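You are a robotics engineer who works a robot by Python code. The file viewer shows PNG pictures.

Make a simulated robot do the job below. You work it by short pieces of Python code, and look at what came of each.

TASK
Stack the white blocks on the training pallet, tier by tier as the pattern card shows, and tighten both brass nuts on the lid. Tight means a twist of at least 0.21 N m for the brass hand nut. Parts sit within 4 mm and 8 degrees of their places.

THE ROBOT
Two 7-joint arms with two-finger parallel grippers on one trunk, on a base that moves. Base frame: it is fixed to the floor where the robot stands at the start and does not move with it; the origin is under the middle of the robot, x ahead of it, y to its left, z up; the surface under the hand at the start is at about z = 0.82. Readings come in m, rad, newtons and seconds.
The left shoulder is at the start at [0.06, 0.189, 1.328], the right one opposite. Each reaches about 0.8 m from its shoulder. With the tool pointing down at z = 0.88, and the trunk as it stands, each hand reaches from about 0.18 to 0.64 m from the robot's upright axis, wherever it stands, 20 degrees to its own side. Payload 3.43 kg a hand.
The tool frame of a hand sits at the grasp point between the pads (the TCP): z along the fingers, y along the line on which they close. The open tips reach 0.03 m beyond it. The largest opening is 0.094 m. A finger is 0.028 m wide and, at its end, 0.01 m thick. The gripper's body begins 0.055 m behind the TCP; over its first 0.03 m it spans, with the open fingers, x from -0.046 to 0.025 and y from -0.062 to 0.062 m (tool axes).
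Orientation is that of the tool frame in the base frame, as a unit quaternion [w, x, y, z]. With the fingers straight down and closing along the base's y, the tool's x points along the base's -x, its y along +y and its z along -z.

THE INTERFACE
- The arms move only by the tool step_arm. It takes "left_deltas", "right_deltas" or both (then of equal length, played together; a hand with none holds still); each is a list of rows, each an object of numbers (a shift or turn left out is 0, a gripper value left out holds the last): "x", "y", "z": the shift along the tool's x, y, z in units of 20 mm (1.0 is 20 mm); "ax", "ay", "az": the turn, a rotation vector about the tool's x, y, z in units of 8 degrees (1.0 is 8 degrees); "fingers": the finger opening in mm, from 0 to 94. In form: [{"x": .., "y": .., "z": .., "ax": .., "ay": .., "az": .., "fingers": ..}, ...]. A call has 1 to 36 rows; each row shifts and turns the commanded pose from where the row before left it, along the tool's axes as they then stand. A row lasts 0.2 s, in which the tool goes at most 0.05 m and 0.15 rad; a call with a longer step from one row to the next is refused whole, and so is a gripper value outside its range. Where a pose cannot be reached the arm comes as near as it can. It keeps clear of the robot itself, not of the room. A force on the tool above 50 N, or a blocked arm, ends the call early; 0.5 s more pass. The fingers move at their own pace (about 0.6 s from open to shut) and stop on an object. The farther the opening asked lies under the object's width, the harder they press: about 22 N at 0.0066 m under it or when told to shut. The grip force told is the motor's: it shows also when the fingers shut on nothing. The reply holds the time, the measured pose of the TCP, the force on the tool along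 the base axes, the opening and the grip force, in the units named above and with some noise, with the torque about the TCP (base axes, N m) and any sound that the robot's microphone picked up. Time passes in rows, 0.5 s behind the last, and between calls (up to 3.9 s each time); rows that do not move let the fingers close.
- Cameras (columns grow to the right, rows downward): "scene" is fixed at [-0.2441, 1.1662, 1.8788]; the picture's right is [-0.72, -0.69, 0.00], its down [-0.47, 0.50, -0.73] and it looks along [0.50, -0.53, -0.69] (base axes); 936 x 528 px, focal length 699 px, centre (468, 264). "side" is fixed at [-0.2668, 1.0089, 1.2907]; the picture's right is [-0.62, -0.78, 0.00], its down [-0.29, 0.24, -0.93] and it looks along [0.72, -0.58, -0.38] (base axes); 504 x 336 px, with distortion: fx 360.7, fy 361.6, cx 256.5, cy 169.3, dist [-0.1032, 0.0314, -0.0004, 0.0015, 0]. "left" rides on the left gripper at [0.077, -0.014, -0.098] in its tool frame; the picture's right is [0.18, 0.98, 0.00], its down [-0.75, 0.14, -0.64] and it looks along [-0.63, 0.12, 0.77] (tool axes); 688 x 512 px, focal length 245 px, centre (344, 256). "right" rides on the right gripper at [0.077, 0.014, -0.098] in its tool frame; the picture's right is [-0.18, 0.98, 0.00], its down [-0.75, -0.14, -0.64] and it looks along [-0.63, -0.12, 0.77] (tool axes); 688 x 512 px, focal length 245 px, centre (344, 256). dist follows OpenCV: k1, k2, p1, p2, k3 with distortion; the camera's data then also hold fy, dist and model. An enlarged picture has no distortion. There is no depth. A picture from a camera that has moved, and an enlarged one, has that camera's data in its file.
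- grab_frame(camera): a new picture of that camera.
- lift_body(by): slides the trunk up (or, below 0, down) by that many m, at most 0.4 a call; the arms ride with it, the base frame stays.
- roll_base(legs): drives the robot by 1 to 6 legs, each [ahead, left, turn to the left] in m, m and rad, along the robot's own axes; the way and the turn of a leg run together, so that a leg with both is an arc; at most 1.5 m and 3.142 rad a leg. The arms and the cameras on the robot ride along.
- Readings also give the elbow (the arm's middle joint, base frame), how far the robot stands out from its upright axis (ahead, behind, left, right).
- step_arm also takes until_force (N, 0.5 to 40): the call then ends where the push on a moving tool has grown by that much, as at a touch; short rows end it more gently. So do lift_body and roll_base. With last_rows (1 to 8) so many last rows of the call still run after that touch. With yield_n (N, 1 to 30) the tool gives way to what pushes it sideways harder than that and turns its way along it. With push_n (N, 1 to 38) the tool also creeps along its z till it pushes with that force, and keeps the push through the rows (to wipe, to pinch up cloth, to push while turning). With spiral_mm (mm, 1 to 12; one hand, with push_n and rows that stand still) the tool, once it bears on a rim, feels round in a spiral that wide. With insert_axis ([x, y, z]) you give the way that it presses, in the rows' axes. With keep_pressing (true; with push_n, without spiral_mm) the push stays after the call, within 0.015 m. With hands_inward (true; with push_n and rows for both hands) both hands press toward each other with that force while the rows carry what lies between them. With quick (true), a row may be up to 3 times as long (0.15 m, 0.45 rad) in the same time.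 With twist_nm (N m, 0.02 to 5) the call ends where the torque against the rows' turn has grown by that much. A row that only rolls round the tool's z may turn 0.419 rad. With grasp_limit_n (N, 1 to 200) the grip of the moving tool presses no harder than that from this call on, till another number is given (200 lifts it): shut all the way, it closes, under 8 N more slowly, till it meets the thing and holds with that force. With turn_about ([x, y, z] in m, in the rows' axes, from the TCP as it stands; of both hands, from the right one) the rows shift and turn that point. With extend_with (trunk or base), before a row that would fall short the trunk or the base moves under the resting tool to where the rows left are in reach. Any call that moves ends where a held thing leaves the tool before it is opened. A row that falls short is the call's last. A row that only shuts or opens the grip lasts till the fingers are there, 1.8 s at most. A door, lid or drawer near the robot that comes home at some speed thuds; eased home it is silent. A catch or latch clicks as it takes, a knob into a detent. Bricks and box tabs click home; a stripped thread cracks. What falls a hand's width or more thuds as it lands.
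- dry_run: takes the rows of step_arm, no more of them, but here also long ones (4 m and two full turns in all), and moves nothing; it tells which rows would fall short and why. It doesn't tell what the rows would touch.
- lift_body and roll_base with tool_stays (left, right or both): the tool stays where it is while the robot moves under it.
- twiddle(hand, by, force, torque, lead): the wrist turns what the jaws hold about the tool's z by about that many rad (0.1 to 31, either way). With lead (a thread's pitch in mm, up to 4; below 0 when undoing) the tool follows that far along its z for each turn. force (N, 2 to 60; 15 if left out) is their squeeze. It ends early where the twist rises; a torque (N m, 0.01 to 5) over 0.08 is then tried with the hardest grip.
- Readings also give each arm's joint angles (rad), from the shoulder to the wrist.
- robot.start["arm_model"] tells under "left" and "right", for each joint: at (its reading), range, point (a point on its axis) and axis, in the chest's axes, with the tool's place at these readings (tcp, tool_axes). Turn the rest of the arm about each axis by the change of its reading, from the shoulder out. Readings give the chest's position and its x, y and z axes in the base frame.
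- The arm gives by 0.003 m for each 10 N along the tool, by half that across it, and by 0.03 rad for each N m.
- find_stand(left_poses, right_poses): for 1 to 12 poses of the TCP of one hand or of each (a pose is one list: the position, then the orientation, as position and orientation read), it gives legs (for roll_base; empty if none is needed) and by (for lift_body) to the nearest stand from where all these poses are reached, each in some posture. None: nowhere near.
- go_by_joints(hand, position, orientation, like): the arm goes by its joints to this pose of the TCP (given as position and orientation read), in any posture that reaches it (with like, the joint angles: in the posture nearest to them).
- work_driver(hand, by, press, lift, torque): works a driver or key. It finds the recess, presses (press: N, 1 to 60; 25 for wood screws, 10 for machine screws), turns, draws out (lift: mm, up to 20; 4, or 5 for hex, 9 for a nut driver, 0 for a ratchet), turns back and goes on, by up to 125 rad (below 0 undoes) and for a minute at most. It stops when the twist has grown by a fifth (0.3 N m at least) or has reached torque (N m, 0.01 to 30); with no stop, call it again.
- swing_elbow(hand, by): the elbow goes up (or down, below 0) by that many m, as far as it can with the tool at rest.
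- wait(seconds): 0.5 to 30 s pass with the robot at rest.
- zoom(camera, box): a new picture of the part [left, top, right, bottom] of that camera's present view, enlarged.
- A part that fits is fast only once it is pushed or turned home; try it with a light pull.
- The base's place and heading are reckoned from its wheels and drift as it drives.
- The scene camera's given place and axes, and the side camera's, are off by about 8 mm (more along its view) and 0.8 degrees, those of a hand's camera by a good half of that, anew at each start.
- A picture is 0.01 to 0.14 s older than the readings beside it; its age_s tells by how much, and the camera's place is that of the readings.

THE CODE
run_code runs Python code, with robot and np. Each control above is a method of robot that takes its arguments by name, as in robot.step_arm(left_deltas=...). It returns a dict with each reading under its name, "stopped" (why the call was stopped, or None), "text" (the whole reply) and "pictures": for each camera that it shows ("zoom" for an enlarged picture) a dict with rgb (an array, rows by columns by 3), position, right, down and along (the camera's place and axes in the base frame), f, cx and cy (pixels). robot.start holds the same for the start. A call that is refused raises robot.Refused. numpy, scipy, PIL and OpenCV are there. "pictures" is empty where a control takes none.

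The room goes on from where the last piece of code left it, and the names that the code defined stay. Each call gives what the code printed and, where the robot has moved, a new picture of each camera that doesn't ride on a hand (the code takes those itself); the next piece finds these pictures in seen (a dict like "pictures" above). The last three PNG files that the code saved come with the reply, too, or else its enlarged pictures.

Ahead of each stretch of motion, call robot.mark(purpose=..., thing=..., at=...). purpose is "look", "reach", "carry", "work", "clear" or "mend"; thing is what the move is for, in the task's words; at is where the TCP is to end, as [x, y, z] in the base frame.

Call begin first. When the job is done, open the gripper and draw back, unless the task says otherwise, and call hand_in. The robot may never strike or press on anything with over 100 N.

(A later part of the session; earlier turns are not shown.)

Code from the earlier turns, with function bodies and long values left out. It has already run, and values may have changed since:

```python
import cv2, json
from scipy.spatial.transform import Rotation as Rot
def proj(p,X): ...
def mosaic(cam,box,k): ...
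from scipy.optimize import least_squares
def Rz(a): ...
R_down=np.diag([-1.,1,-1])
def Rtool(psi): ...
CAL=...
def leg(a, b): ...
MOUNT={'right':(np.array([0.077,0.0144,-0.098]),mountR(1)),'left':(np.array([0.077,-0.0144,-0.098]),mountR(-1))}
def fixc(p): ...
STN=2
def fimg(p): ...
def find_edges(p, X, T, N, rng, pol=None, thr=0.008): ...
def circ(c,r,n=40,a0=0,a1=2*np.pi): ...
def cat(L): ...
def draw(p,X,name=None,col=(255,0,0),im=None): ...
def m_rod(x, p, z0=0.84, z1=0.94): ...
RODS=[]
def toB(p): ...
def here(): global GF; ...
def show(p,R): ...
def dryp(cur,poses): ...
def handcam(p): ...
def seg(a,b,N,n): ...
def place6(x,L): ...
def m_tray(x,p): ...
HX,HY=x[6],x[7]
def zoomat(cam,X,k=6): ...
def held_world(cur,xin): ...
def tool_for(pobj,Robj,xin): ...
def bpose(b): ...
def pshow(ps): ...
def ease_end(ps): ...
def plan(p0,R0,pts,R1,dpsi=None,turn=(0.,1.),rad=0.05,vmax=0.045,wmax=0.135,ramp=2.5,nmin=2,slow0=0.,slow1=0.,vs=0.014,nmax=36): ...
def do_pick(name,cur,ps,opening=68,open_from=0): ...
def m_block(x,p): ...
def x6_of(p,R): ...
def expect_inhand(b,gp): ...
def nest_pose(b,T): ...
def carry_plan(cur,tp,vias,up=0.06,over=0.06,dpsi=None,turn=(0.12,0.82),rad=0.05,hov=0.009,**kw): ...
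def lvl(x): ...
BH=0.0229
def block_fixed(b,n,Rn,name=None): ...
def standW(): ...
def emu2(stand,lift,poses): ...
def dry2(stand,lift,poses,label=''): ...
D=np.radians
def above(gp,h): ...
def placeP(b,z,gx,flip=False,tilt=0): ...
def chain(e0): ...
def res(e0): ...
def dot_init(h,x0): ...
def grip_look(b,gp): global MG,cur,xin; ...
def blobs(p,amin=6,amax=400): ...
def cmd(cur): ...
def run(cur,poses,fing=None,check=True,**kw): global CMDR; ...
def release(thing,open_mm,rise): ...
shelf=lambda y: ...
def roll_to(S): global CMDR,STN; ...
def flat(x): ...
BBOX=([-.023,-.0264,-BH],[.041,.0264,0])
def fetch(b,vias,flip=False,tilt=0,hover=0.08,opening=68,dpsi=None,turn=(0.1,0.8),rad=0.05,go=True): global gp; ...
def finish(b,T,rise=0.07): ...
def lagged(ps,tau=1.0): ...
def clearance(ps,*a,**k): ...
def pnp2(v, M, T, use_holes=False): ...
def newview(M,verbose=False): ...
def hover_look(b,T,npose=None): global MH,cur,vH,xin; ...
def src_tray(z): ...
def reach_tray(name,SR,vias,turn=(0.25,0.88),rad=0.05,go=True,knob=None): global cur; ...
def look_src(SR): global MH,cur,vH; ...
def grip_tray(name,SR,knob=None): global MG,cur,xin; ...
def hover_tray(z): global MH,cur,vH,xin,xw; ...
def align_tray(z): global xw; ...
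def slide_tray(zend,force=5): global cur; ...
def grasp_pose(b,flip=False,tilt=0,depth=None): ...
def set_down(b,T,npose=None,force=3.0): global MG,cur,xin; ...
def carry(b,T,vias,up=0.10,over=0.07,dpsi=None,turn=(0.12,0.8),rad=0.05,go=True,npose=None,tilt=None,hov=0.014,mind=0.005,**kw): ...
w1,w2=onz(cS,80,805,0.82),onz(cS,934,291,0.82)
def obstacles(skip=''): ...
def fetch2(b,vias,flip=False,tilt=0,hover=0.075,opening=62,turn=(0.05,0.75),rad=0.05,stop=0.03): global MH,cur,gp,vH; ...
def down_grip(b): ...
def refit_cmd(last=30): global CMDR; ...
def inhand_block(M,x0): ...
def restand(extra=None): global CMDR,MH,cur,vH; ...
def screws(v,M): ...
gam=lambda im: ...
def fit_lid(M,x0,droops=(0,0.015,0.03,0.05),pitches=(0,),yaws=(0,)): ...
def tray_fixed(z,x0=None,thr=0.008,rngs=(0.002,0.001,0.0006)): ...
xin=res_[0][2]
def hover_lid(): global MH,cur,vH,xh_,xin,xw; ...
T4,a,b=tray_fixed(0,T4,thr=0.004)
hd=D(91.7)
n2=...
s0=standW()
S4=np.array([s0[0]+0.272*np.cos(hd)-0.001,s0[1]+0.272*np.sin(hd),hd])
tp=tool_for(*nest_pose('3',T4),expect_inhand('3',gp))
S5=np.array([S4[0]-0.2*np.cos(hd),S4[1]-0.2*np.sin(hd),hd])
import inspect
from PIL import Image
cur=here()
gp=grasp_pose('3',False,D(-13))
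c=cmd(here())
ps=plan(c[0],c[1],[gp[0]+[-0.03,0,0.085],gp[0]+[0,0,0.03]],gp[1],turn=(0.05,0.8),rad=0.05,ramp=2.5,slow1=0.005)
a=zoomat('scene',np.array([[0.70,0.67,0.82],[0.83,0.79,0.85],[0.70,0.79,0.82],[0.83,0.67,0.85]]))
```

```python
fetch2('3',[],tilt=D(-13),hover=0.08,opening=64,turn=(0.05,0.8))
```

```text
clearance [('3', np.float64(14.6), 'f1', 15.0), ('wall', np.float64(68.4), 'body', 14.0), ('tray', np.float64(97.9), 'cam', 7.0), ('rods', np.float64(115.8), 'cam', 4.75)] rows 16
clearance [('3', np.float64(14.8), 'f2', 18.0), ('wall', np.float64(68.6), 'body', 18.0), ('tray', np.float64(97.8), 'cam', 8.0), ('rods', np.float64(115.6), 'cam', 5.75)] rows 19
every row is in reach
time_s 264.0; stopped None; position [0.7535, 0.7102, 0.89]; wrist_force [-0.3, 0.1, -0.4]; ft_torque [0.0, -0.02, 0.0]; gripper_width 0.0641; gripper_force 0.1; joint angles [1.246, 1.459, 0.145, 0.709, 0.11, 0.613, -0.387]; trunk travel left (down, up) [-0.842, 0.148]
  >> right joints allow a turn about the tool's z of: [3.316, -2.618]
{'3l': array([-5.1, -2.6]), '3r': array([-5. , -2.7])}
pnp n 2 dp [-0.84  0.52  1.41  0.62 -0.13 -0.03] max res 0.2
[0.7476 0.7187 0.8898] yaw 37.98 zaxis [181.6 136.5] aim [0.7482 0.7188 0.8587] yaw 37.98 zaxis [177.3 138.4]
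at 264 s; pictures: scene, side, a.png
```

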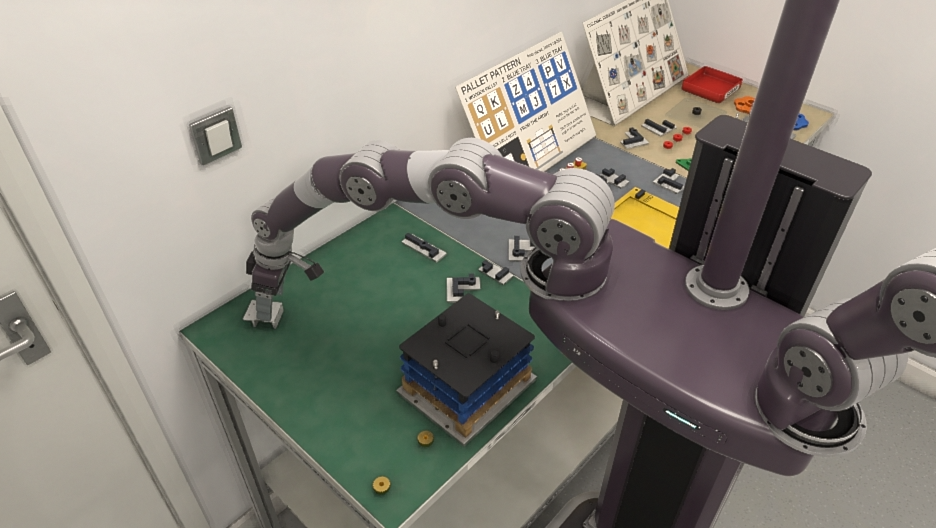

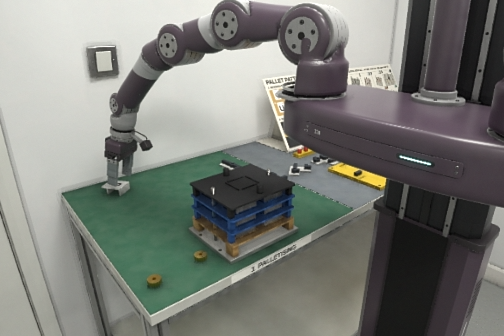

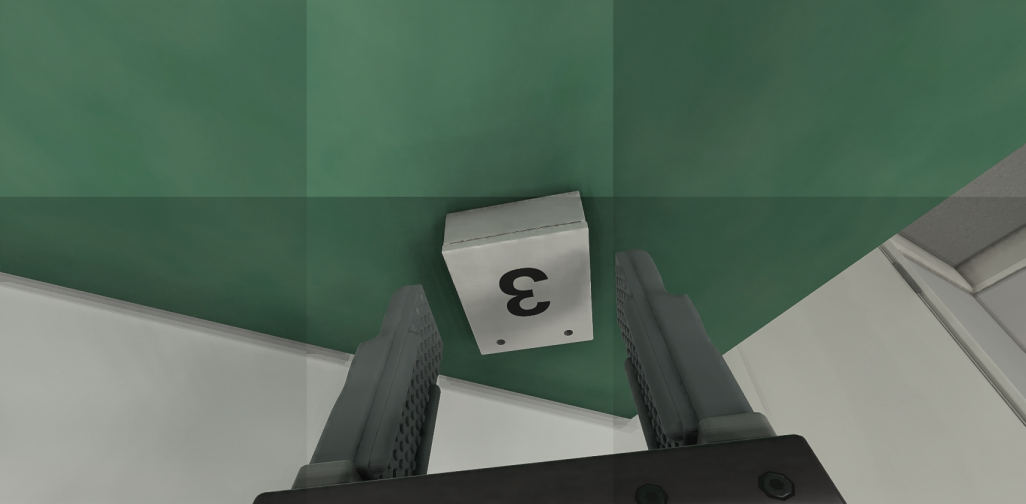

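```python
down_grip('3')
```

```text
time_s 266.1; stopped None; position [0.7559, 0.7109, 0.8593]; wrist_force [0.1, -0.2, -0.1]; ft_torque [0.0, 0.01, 0.01]; gripper_width 0.0521; gripper_force 21.7; joint angles [1.246, 1.613, 0.08, 0.583, 0.103, 0.651, -0.38]; trunk travel left (down, up) [-0.842, 0.148]
  >> left_mean force: [-0.07, -0.02, 0.14]
  >> right_mean force: [0.34, -0.13, 0.03]
  >> right joints allow a turn about the tool's z of: [3.316, -2.618]
at [0.7497 0.7177 0.8592] yaw 37.99 zaxis [176.6 133.6] aim [0.7482 0.7188 0.8587]
in hand [ 11.58   0.08 -19.73] [-0.02  0.17 12.58] [(88, 104, 0.5)]
expected [ 11.21   0.   -19.31] [-0.02  0.2  12.79]
at 266 s; pictures: scene, side, a.png
```

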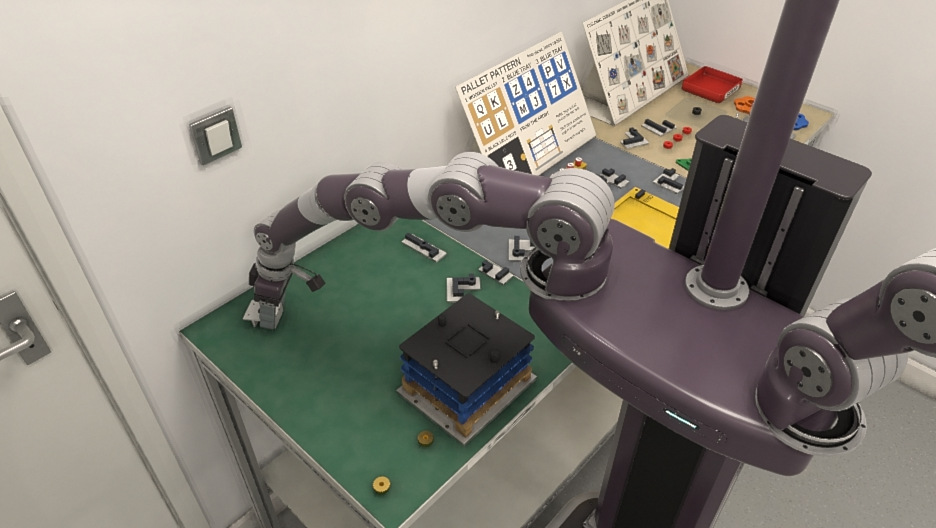

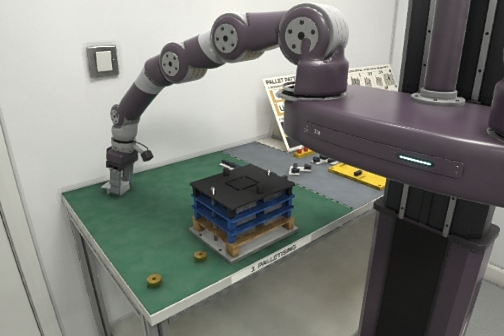

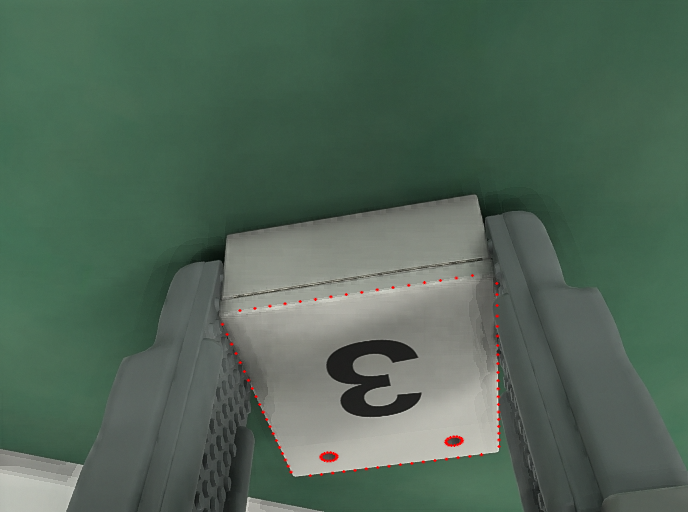

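```python
n,Rn=nest_pose('3',T4);tp=tool_for(n,Rn,xin);print(show(*tp))
pre=emu2(S5,0,[(tp[0]+[0,0,0.04],tp[1])])[0];print(show(*pre))
c=cmd(cur)
ps=plan(c[0],c[1],[c[0]+[-0.01,0,0.09],pre[0]+[0.16,0,0.0],pre[0]],pre[1],turn=(0.15,0.85),rad=0.06,vmax=0.036,ramp=3,slow0=0.008)
print(clearance(ps[2:],0.052,held=(xin,)+BBOX,skip='3'));print(dryp(c,ps));pshow(ps)
print(dryp(c,ps+emu2(S5,0,[(tp[0]+[0,0,0.02],tp[1]),tp,(tp[0]+[0,0,0.05],tp[1])])))
```

```text
[0.3292 0.5655 0.987 ] yaw 1.72 zaxis [217.7   3.7]
[0.3233 0.7682 1.027 ] yaw 2.18 zaxis [217.7   5.4]
clearance [('wall', np.float64(54.8), 'held', 0.0), ('tray', np.float64(85.1), 'f2', 11.0), ('rods', np.float64(87.7), 'f2', 13.75)] rows 17
clearance [('wall', np.float64(54.8), 'held', 0.0), ('tray', np.float64(83.4), 'f2', 11.75), ('rods', np.float64(87.6), 'f2', 14.75)] rows 20
0.054799811266795305
every row is in reach
    [0.749 0.718 0.861] 38.0
    [0.749 0.718 0.866] 38.0
    [0.748 0.718 0.877] 38.0
    [0.745 0.718 0.897] 38.0
    [0.732 0.72  0.927] 38.0
    [0.706 0.724 0.952] 37.1
    [0.675 0.731 0.968] 33.9
    [0.641 0.737 0.979] 29.4
    [0.607 0.744 0.989] 24.8
    [0.573 0.75  1.   ] 20.3
    [0.54  0.757 1.01 ] 15.7
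    [0.505 0.763 1.019] 11.2
    [0.47  0.767 1.024] 6.6
    [0.434 0.768 1.027] 3.3
    [0.398 0.768 1.027] 2.2
    [0.365 0.768 1.027] 2.2
    [0.342 0.768 1.027] 2.2
    [0.328 0.768 1.027] 2.2
    [0.323 0.768 1.027] 2.2
every row is in reach
at 266 s; pictures: scene, side
```

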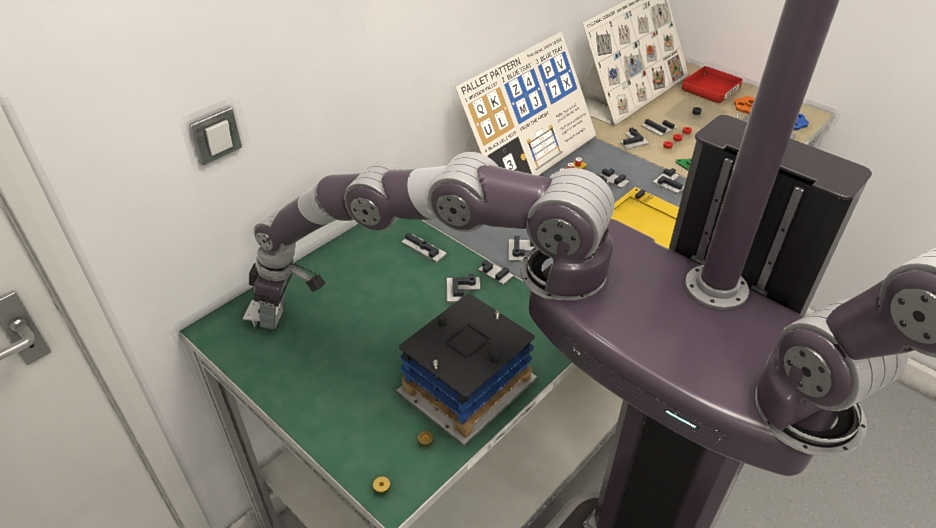

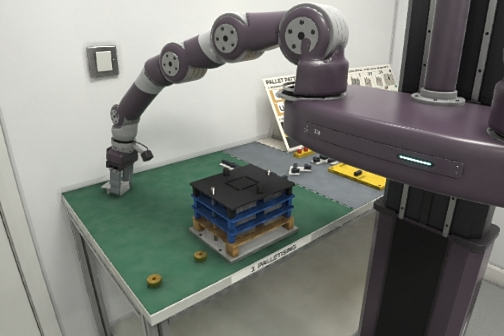

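```python
robot.mark(purpose='carry',thing='white block 3',at=toB(tp[0]))
run(c,ps);cur=here();print(show(*cur))
MG=mosaic('right',[230,130,459,300],3);xin=inhand_block(MG,xin);draw(handcam(MG),m_block(xin,None)[0],'a.png')
print(leg(standW(),S5))
```

```text
time_s 270.8; stopped None; position [0.3292, 0.7659, 1.0252]; wrist_force [0.0, -0.8, 0.4]; ft_torque [0.01, 0.0, 0.0]; gripper_width 0.0521; gripper_force 22.1; joint angles [0.295, -0.037, 1.145, 1.679, -0.634, 0.365, 1.868]; trunk travel left (down, up) [-0.842, 0.148]
  >> right joints allow a turn about the tool's z of: [1.222, -5.934]
[0.3225 0.7697 1.0255] yaw 2.07 zaxis [219.6  -2.9]
in hand [ 11.58   0.03 -19.93] [-0.02  0.27 12.45] [(88, 104, 0.49)]
[-0.20023068564267954, 0.003624917542418724, -0.008134528233688654]
at 271 s; pictures: scene, side, a.png
```

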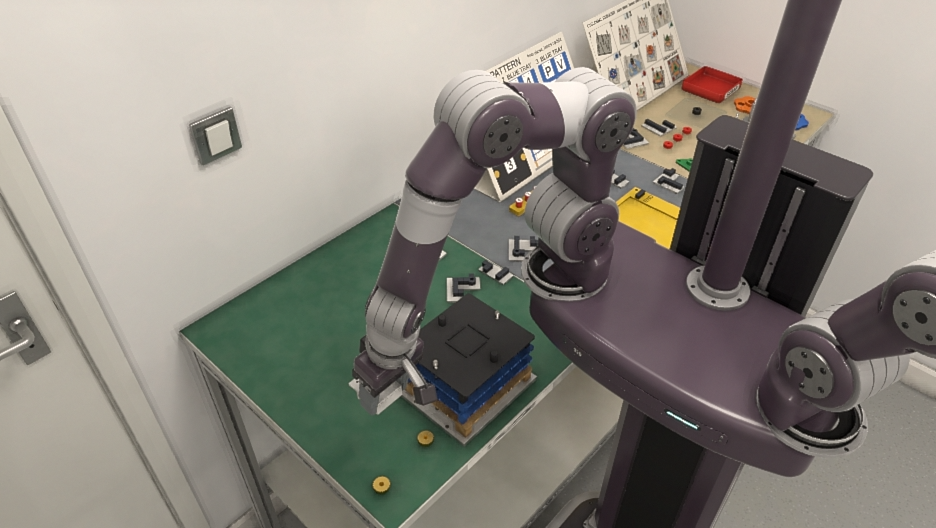

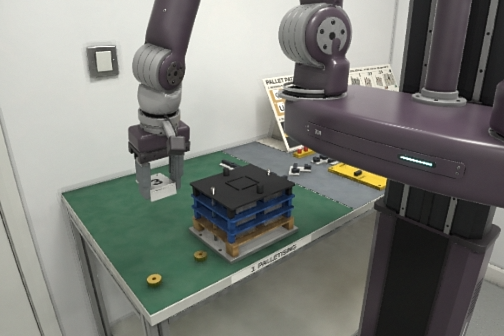

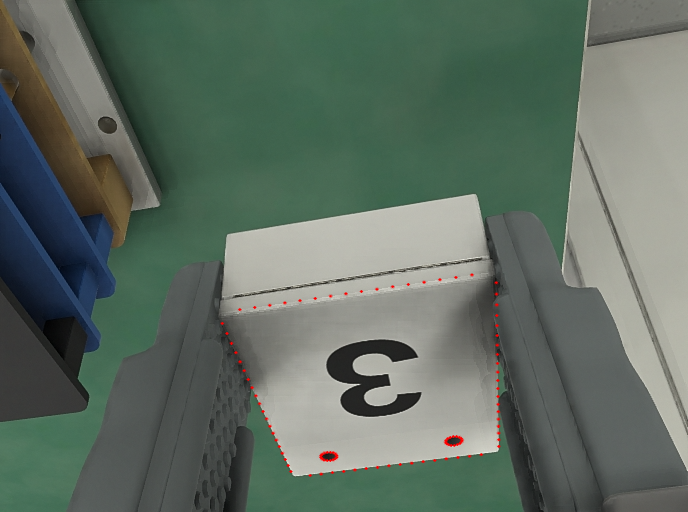

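```python
cur=roll_to(S5);print(show(*cur),standW())
MH=mosaic('right',[0,0,688,330],3)
Image.fromarray(cv2.resize(MH['rgb'],None,fx=0.5,fy=0.5,interpolation=cv2.INTER_AREA)).save('a.png')
a_,Rb=held_world(cur,xin);x3=block_fixed('3',a_,Rb,'b.png')
print('block-nest',((x3[:3]-n)*1000).round(1),np.degrees(x3[3:]).round(2))
```

```text
time_s 273.0; stopped None; position [0.3345, 0.5611, 1.0266]; wrist_force [-0.3, -0.1, 0.2]; ft_torque [0.04, -0.04, 0.01]; gripper_width 0.0521; gripper_force 22.2; joint angles [0.297, -0.049, 1.155, 1.681, -0.644, 0.36, 1.876]; trunk travel left (down, up) [-0.842, 0.148]
[0.0265, 0.2321, 1.587]
[0.3294 0.5651 1.0266] yaw 1.59 zaxis [220.7   2.7] [0.0234 0.2336 1.5936]
3 fixed cams: off nest (mm) [-2.28 -0.9   0.38] deg [ 0.22 -0.23 -0.44] [(39, 104, 0.63), (55, 104, 0.41)]
block-nest [-1.9 -1.5 39.8] [ 1.82 -0.23 -0.44]
at 273 s; pictures: scene, side, a.png, b.png
```

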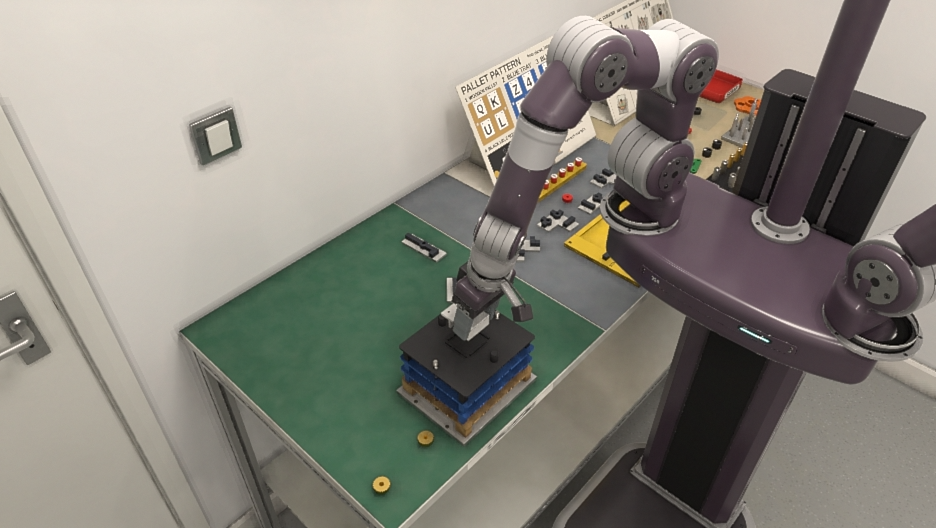

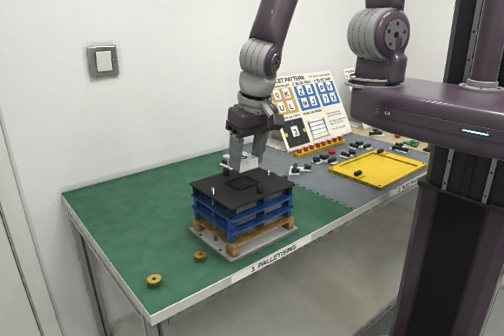

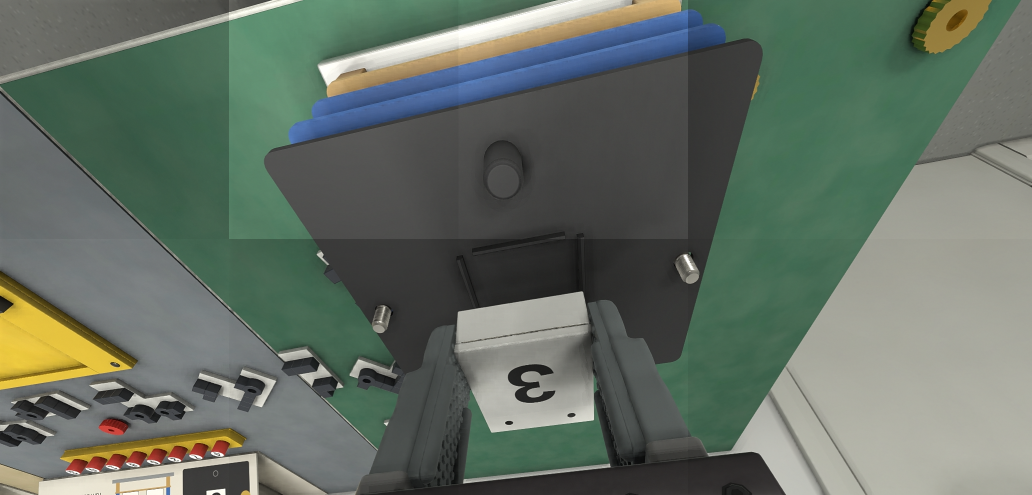

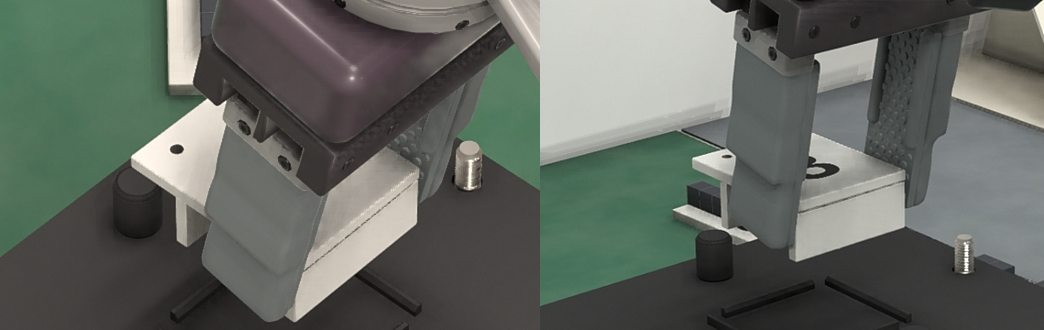

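```python
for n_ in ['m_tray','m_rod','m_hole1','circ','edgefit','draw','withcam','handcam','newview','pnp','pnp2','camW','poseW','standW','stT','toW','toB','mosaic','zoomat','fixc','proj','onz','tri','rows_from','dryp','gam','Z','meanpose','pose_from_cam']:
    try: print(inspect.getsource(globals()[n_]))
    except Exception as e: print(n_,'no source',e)
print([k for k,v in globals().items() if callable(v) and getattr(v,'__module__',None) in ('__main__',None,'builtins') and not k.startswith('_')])
p=robot.zoom(camera='side',box=[258,72,358,152])['pictures']['zoom'];Image.fromarray(p['rgb']).save('a.png')
```

```text
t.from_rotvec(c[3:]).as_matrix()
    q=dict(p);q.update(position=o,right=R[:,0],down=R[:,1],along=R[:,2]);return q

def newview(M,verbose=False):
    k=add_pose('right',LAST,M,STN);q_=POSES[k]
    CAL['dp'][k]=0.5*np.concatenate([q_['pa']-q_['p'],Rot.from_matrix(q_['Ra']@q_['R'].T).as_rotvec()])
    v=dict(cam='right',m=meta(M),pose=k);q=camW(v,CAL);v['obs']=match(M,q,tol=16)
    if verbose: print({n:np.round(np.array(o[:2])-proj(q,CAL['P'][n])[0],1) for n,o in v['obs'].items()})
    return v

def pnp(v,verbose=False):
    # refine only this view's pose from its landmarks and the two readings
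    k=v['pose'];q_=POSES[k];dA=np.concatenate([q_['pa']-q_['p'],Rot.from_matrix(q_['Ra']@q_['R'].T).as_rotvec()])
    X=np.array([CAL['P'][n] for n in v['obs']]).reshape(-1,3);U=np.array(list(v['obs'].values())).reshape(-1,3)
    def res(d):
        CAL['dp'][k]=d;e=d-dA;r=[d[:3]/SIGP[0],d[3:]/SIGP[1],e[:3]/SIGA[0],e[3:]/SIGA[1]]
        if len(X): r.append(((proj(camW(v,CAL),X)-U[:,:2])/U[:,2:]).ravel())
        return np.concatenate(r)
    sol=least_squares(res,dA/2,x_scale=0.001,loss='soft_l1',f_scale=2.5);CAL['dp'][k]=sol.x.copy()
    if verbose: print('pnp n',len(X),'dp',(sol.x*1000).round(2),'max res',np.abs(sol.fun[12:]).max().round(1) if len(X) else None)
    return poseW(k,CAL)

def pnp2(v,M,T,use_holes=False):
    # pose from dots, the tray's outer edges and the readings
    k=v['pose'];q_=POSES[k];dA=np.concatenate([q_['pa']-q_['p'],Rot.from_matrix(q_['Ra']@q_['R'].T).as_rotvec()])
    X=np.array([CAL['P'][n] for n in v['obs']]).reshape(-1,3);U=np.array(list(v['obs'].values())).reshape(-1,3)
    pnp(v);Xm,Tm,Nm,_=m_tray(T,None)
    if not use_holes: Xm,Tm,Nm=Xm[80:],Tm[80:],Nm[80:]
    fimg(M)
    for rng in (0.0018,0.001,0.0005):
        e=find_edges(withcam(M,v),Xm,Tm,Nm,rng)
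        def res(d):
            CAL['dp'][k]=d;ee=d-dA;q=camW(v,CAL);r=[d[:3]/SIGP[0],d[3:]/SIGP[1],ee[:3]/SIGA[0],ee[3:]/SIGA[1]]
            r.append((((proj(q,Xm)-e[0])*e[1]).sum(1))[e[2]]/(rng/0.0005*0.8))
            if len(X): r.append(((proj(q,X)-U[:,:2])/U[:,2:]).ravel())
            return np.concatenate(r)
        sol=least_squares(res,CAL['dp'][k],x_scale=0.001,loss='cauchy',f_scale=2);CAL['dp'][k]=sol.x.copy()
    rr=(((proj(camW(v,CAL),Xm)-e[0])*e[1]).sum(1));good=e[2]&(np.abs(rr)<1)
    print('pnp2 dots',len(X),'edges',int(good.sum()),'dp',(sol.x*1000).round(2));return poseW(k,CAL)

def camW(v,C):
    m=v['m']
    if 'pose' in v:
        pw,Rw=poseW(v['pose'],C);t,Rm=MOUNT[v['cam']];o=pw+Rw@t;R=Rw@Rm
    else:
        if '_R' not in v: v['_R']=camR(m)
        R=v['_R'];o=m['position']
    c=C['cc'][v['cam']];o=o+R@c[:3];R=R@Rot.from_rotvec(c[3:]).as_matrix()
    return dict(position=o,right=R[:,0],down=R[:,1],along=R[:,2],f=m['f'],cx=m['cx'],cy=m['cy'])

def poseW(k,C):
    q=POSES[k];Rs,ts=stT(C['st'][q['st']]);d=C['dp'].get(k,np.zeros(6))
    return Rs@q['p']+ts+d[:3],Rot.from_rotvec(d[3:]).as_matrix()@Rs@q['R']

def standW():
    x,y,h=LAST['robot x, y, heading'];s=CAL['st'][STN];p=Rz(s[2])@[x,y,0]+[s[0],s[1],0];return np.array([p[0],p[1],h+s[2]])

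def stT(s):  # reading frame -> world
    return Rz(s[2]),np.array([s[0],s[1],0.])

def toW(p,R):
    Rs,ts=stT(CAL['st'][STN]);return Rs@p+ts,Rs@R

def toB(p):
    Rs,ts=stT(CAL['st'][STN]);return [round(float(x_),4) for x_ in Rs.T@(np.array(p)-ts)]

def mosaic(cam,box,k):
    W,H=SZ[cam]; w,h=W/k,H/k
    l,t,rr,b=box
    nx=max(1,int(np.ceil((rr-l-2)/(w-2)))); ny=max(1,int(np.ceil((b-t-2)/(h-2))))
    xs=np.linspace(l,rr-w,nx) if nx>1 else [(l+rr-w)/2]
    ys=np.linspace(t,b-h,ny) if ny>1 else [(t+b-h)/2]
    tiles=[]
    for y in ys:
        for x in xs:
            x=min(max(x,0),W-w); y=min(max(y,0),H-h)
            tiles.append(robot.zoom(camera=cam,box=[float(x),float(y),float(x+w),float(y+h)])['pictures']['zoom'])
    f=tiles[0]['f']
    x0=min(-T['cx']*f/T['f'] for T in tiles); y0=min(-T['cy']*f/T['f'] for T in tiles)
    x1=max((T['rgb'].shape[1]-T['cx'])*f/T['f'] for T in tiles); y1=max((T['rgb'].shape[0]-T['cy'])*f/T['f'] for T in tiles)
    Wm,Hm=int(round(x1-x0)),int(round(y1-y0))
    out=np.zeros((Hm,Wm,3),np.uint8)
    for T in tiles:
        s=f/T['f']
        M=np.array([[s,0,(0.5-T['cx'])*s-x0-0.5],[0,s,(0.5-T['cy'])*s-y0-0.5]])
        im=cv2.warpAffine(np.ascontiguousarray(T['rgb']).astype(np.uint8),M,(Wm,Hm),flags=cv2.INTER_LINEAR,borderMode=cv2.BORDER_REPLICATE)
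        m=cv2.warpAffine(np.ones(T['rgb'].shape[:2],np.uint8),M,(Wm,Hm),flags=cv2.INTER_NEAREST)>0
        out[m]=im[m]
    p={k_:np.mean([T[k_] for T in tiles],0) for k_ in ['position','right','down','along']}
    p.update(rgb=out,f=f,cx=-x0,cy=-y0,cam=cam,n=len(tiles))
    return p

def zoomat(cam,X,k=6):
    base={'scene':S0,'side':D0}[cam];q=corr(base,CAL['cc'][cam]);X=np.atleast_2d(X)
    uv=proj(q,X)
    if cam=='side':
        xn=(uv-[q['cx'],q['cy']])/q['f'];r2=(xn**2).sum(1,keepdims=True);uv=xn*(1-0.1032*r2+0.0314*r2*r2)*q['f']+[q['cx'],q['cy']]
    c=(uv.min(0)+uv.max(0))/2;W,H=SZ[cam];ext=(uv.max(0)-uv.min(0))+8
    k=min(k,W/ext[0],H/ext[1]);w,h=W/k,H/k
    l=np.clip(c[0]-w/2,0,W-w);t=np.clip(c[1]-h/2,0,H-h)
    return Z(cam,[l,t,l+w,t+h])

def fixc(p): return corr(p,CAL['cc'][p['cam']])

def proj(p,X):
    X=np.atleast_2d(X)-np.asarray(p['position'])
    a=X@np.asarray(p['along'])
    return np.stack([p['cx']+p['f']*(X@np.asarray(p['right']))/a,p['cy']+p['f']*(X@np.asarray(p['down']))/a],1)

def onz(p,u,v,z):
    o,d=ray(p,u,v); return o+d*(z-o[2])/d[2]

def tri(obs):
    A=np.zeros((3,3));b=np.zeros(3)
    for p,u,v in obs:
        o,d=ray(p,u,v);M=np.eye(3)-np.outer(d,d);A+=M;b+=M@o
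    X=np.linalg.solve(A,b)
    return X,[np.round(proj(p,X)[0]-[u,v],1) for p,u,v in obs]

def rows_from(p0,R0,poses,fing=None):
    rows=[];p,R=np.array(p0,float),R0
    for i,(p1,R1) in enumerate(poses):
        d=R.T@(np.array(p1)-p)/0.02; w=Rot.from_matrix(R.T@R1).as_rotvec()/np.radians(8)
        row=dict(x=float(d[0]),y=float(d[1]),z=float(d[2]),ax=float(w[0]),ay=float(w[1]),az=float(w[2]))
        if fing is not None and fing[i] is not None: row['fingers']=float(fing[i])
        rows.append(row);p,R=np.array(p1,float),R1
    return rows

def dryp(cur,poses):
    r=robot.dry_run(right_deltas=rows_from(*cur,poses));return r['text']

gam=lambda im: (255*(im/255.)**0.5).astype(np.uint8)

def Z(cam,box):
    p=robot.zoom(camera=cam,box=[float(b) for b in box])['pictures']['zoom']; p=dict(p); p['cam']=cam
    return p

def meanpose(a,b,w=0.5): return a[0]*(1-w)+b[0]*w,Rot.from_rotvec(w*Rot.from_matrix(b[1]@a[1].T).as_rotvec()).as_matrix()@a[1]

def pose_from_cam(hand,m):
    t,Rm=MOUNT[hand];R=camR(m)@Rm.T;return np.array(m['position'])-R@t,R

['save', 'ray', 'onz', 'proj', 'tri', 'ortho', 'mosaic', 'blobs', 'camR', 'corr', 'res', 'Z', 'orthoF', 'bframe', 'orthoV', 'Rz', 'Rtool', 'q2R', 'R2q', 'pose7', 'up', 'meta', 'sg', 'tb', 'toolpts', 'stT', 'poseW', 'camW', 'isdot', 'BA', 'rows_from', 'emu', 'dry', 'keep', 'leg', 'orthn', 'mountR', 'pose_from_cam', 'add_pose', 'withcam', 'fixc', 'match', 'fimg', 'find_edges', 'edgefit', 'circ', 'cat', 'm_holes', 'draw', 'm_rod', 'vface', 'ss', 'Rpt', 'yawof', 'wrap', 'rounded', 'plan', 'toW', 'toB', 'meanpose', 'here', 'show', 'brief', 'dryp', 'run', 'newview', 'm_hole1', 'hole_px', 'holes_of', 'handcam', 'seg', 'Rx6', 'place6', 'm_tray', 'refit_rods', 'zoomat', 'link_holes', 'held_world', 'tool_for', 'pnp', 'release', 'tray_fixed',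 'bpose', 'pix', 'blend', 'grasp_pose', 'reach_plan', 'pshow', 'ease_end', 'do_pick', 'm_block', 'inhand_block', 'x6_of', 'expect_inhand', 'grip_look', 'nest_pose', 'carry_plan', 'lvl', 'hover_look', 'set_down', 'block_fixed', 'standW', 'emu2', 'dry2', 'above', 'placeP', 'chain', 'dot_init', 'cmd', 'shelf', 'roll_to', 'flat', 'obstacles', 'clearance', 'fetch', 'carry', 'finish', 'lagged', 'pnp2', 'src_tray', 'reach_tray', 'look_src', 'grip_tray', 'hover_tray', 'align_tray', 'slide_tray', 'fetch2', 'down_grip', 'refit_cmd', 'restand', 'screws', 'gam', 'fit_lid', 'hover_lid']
at 273 s; pictures: a.png
```

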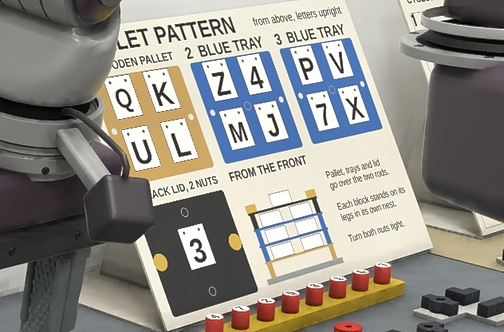

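```python
print(RODS,T4)
def camat(M,pose):
    t,Rm=MOUNT['right'];o=pose[0]+pose[1]@t;R=pose[1]@Rm;c=CAL['cc']['right'];o=o+R@c[:3];R=R@Rot.from_rotvec(c[3:]).as_matrix()
    q=dict(M);q.update(position=o,right=R[:,0],down=R[:,1],along=R[:,2]);return q
def dpose(c0,d): return c0[0]+d[:3],Rot.from_rotvec(d[3:]).as_matrix()@c0[1]
q=camat(MH,cur)
Xm=m_tray(T4,None)[0]
X=np.vstack([Xm]+[circ([r_[0],r_[1],0.9613],0.0031,24)[0] for r_ in RODS]+[circ(CAL['P']['n2'],0.01375,30)[0]])
Image.fromarray(gam(draw(q,X))).save('a.png')
```

```text
[array([0.3426, 0.6458, 0.0039]), array([0.3471, 0.4859, 0.0039])] [0.3447 0.566  0.9473 0.0299 0.     0.0013]
at 273 s; pictures: none, as the robot has not moved
```

```python
def lidmodel(q,rods=(0,1)):
    a=m_tray(T4,None);L=[(a[0][80:],a[1][80:],a[2][80:])]
    for i in rods:
        r_=RODS[i];L.append(circ([r_[0],r_[1],0.9613],0.0031,24));m=m_rod(r_,q,0.950,0.958);L.append(tuple(x_[::3] for x_ in m[:3]))
    return cat(L)
def pnp3(M,c0,rods=(0,1),sig=(0.002,0.003),d0=None,rngs=(0.0025,0.0015,0.0008,0.0005)):
    fimg(M);d=np.zeros(6) if d0 is None else np.array(d0,float)
    for rng in rngs:
        q=camat(M,dpose(c0,d));Xm,Tm,Nm=lidmodel(q,rods);e=find_edges(q,Xm,Tm,Nm,rng,thr=0.005)
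        def res(d):
            q=camat(M,dpose(c0,d))
            return np.concatenate([d[:3]/sig[0],d[3:]/sig[1],(((proj(q,Xm)-e[0])*e[1]).sum(1))[e[2]]/(rng/0.0005*0.8)])
        d=least_squares(res,d,x_scale=0.001,loss='cauchy',f_scale=2).x
    rr=(((proj(camat(M,dpose(c0,d)),Xm)-e[0])*e[1]).sum(1));good=e[2]&(np.abs(rr)<1)
    print('pnp3 edges',int(good[:80].sum()),int(good[80:].sum()),'d',(d*1000).round(2));return dpose(c0,d)
c3=pnp3(MH,cur,d0=[-0.002,-0.001,0,0,0,0]);print(show(*c3))
q=camat(MH,c3);im=draw(q,np.vstack([lidmodel(q)[0],circ(CAL['P']['n2'],0.01375,30)[0]]))
Image.fromarray(cv2.resize(gam(im),None,fx=0.6,fy=0.6,interpolation=cv2.INTER_AREA)).save('a.png')
a_,Rb=held_world(c3,xin);print('block-nest',((a_-n)*1000).round(2),np.degrees(x6_of(a_,Rb)[3:]).round(2))
```

```text
pnp3 edges 47 74 d [-1.75 -1.09 -0.01  1.28  2.33  1.13]
[0.3276 0.564  1.0266] yaw 1.65 zaxis [218.4   4.2]
block-nest [-1.47 -1.62 39.4 ] [ 1.67  0.15 -0.16]
at 273 s; pictures: a.png
```

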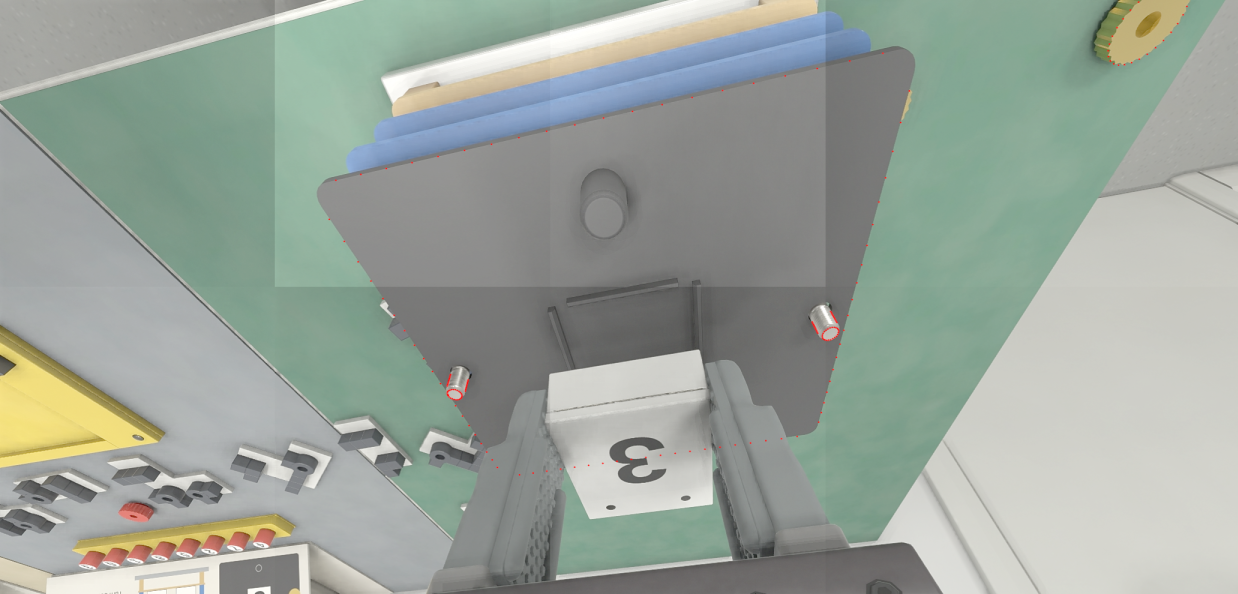

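```python
CAL['st'][STN][:2]+=(c3[0]-cur[0])[:2];cur=c3
def m_nest(x,p):
    z=0.9473+x[4]
    L=[seg([-x[2],-0.015,0],[-x[2],0.015,0],[1,0,0],16)]
    for s in (1,-1): L.append(seg([-0.02,s*x[3],0],[0.005,s*x[3],0],[0,-s,0],16))
    return place6([x[0],x[1],z,T4[3],0,0],cat(L))+(None,)
# top-down rectification of the lid
def topview(q,c,half,z,res=0.0002):
    g=np.arange(-half,half,res);XX,YY=np.meshgrid(-g,-g,indexing='ij');P=np.stack([XX,YY,0*XX],-1).reshape(-1,3)@Rz(T4[3]).T+[c[0],c[1],z]
    uv=proj(q,P).reshape(len(g),len(g),2).astype(np.float32)-0.5
    return cv2.remap(np.ascontiguousarray(q['rgb']).astype(np.uint8),uv[...,0],uv[...,1],cv2.INTER_LINEAR)
ims=[]
for q_ in (camat(MH,cur),fixc(zoomat('side',np.array([n+[-.05,-.05,-.02],n+[.05,.05,-.02]])))):
    im=gam(topview(q_,T4,0.05,0.9473+0.003));
    im=np.clip((im.astype(float)-50)*2.2,0,255).astype(np.uint8)
    cv2.rectangle(im,(int(250-26.4*5),int(250-23*5)),(int(250+26.4*5),int(250+23*5)),(255,0,0),1);ims.append(im)
Image.fromarray(np.hstack(ims)).save('a.png')
```

```text
at 273 s; pictures: a.png
```

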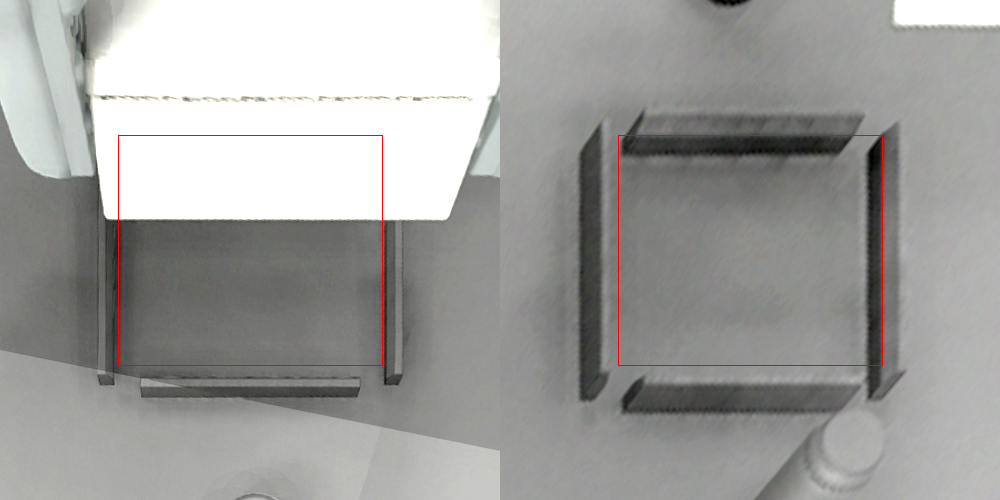

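```python
a_,Rb=held_world(cur,xin);d=n-a_;h=-d[2];c=cmd(cur)
zs=[h-0.002,h-0.006,h-0.011,h-0.016,h-0.021,h-0.026,h-0.030,0.0065,0.0045,0.003,0.0015,0,-0.001,-0.002,-0.003]
fr=[0.1,0.3,0.55,0.8,0.95]+[1]*10
ps=[(cur[0]+np.r_[d[:2]*f,z-h],c[1]) for z,f in zip(zs,fr)]
r=run(c,ps,until_force=3.0)
MG=mosaic('right',[0,0,688,330],3);cur=pnp3(MG,here());xin=inhand_block(MG,xin);a_,Rb=held_world(cur,xin)
F=np.array([Rn.T@(a_+Rb@[sx*0.023,0,-BH]-n)*1000+[-sx*23,0,BH*1000] for sx in (-1,1)])
print('SET feet off (mm)',F.round(2).tolist(),'yaw',np.degrees(x6_of(a_,Rb@Rn.T)[3:]).round(2))
x3=block_fixed('3',n,Rn,'b.png')
```

```text
time_s 276.5; stopped stopped in row 15 (right hand): the force on the tool changed by as much as was asked; the commanded pose now lies on the row's line, as far along as the tool got; position [0.3359, 0.563, 0.9879]; wrist_force [0.5, 0.0, 1.4]; ft_torque [0.01, -0.07, -0.01]; gripper_width 0.0521; gripper_force 22.1; joint angles [0.3, 0.017, 1.293, 1.531, -0.75, 0.316, 1.986]; trunk travel left (down, up) [-0.842, 0.148]
  >> right joints allow a turn about the tool's z of: [1.222, -6.283]
  >> stopped in row 15 (right hand): the force on the tool changed by as much as was asked; the commanded pose now lies on the row's line, as far along as the tool got
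pnp3 edges 49 47 d [ 0.07  0.98 -0.05 -1.32 -0.3   0.38]
in hand [ 11.48   0.08 -19.74] [-0.08  0.19 12.63] [(94, 104, 0.49)]
SET feet off (mm) [[0.24, 0.85, 0.11], [0.24, 0.74, 0.33]] yaw [-0.14 -0.06 -0.29]
3 fixed cams: off nest (mm) [0.22 0.58 0.21] deg [ 0.09 -0.15 -0.38] [(49, 104, 0.44), (61, 104, 0.37)]
at 276 s; pictures: scene, side, b.png
```

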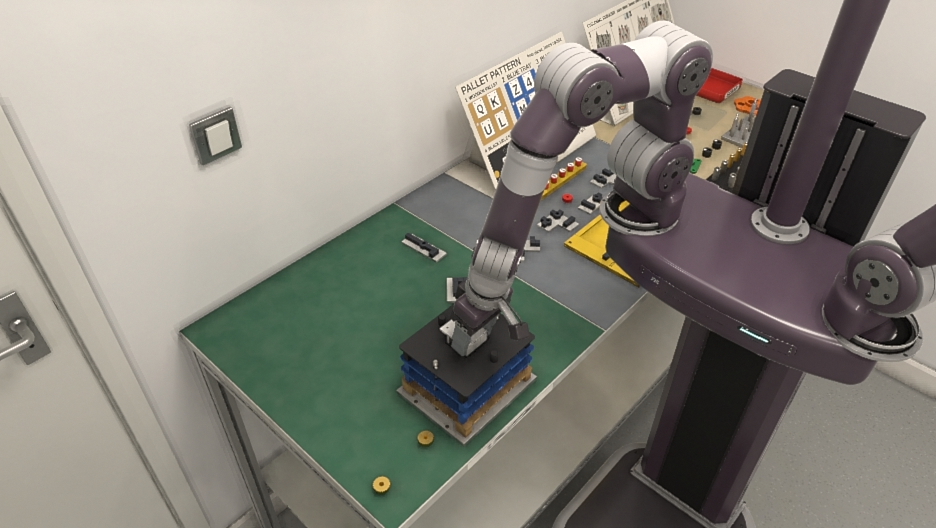

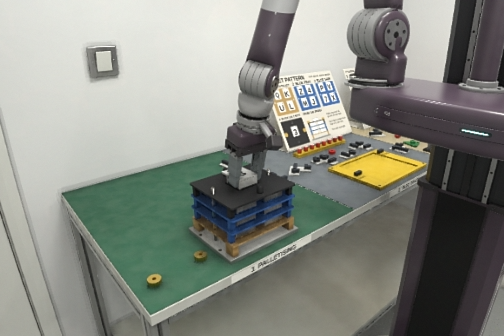

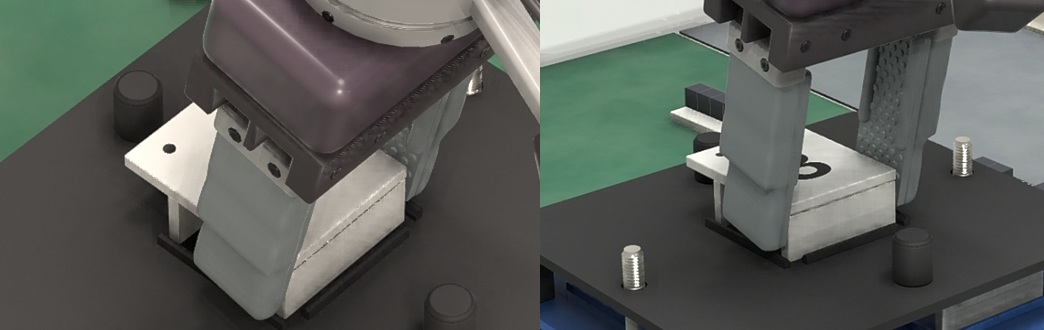

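```python
def boxedges(lo,hi,n=14):
    import itertools
    P=[]
    for ax in range(3):
        o=[i for i in range(3) if i!=ax]
        for s in itertools.product((0,1),repeat=2):
            for t in np.linspace(0,1,n):
                p=np.zeros(3);p[ax]=lo[ax]+(hi[ax]-lo[ax])*t
                for i,k in zip(o,s): p[i]=(lo[i],hi[i])[k]
                P.append(p)
    return np.array(P)
RH=cur[1]@R_down
BX=np.vstack([boxedges([-.025,-.062,.055],[.025,.062,.085]),boxedges([0,-.022,.055],[.046,.022,.11])])@RH.T+cur[0]
ims=[]
for cam in ('scene','side'):
    q=fixc(zoomat(cam,np.vstack([BX,cur[0]+[0,0,0.2],cur[0]-[0,0,0.03]])));im=gam(draw(q,BX));ims.append(cv2.resize(im,None,fx=600/im.shape[0],fy=600/im.shape[0]))
Image.fromarray(np.hstack([ims[0][:,230:-230],ims[1][:,150:-150]])).save('a.png')
n1=CAL['P']['n1'];n2=CAL['P']['n2'];print(n1,n2,HX,HY)
ims=[]
for nn in (n1,n2):
    row=[]
    for cam in ('scene','side'):
        q=fixc(zoomat(cam,nn));u,v=proj(q,nn-[0,0,0.005])[0];w=90 if cam=='scene' else 70
        im=cv2.getRectSubPix(np.ascontiguousarray(q['rgb']).astype(np.uint8),(2*w,2*w),(float(u),float(v)));row.append(cv2.resize(im,(400,400),interpolation=cv2.INTER_CUBIC))
    ims.append(np.hstack(row))
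Image.fromarray(np.vstack(ims)).save('b.png')
```

```text
[0.3113 0.7043 0.8334] [0.2971 0.817  0.8334] 0.0820663589656381 0.09202223122236565
at 276 s; pictures: a.png, b.png
```

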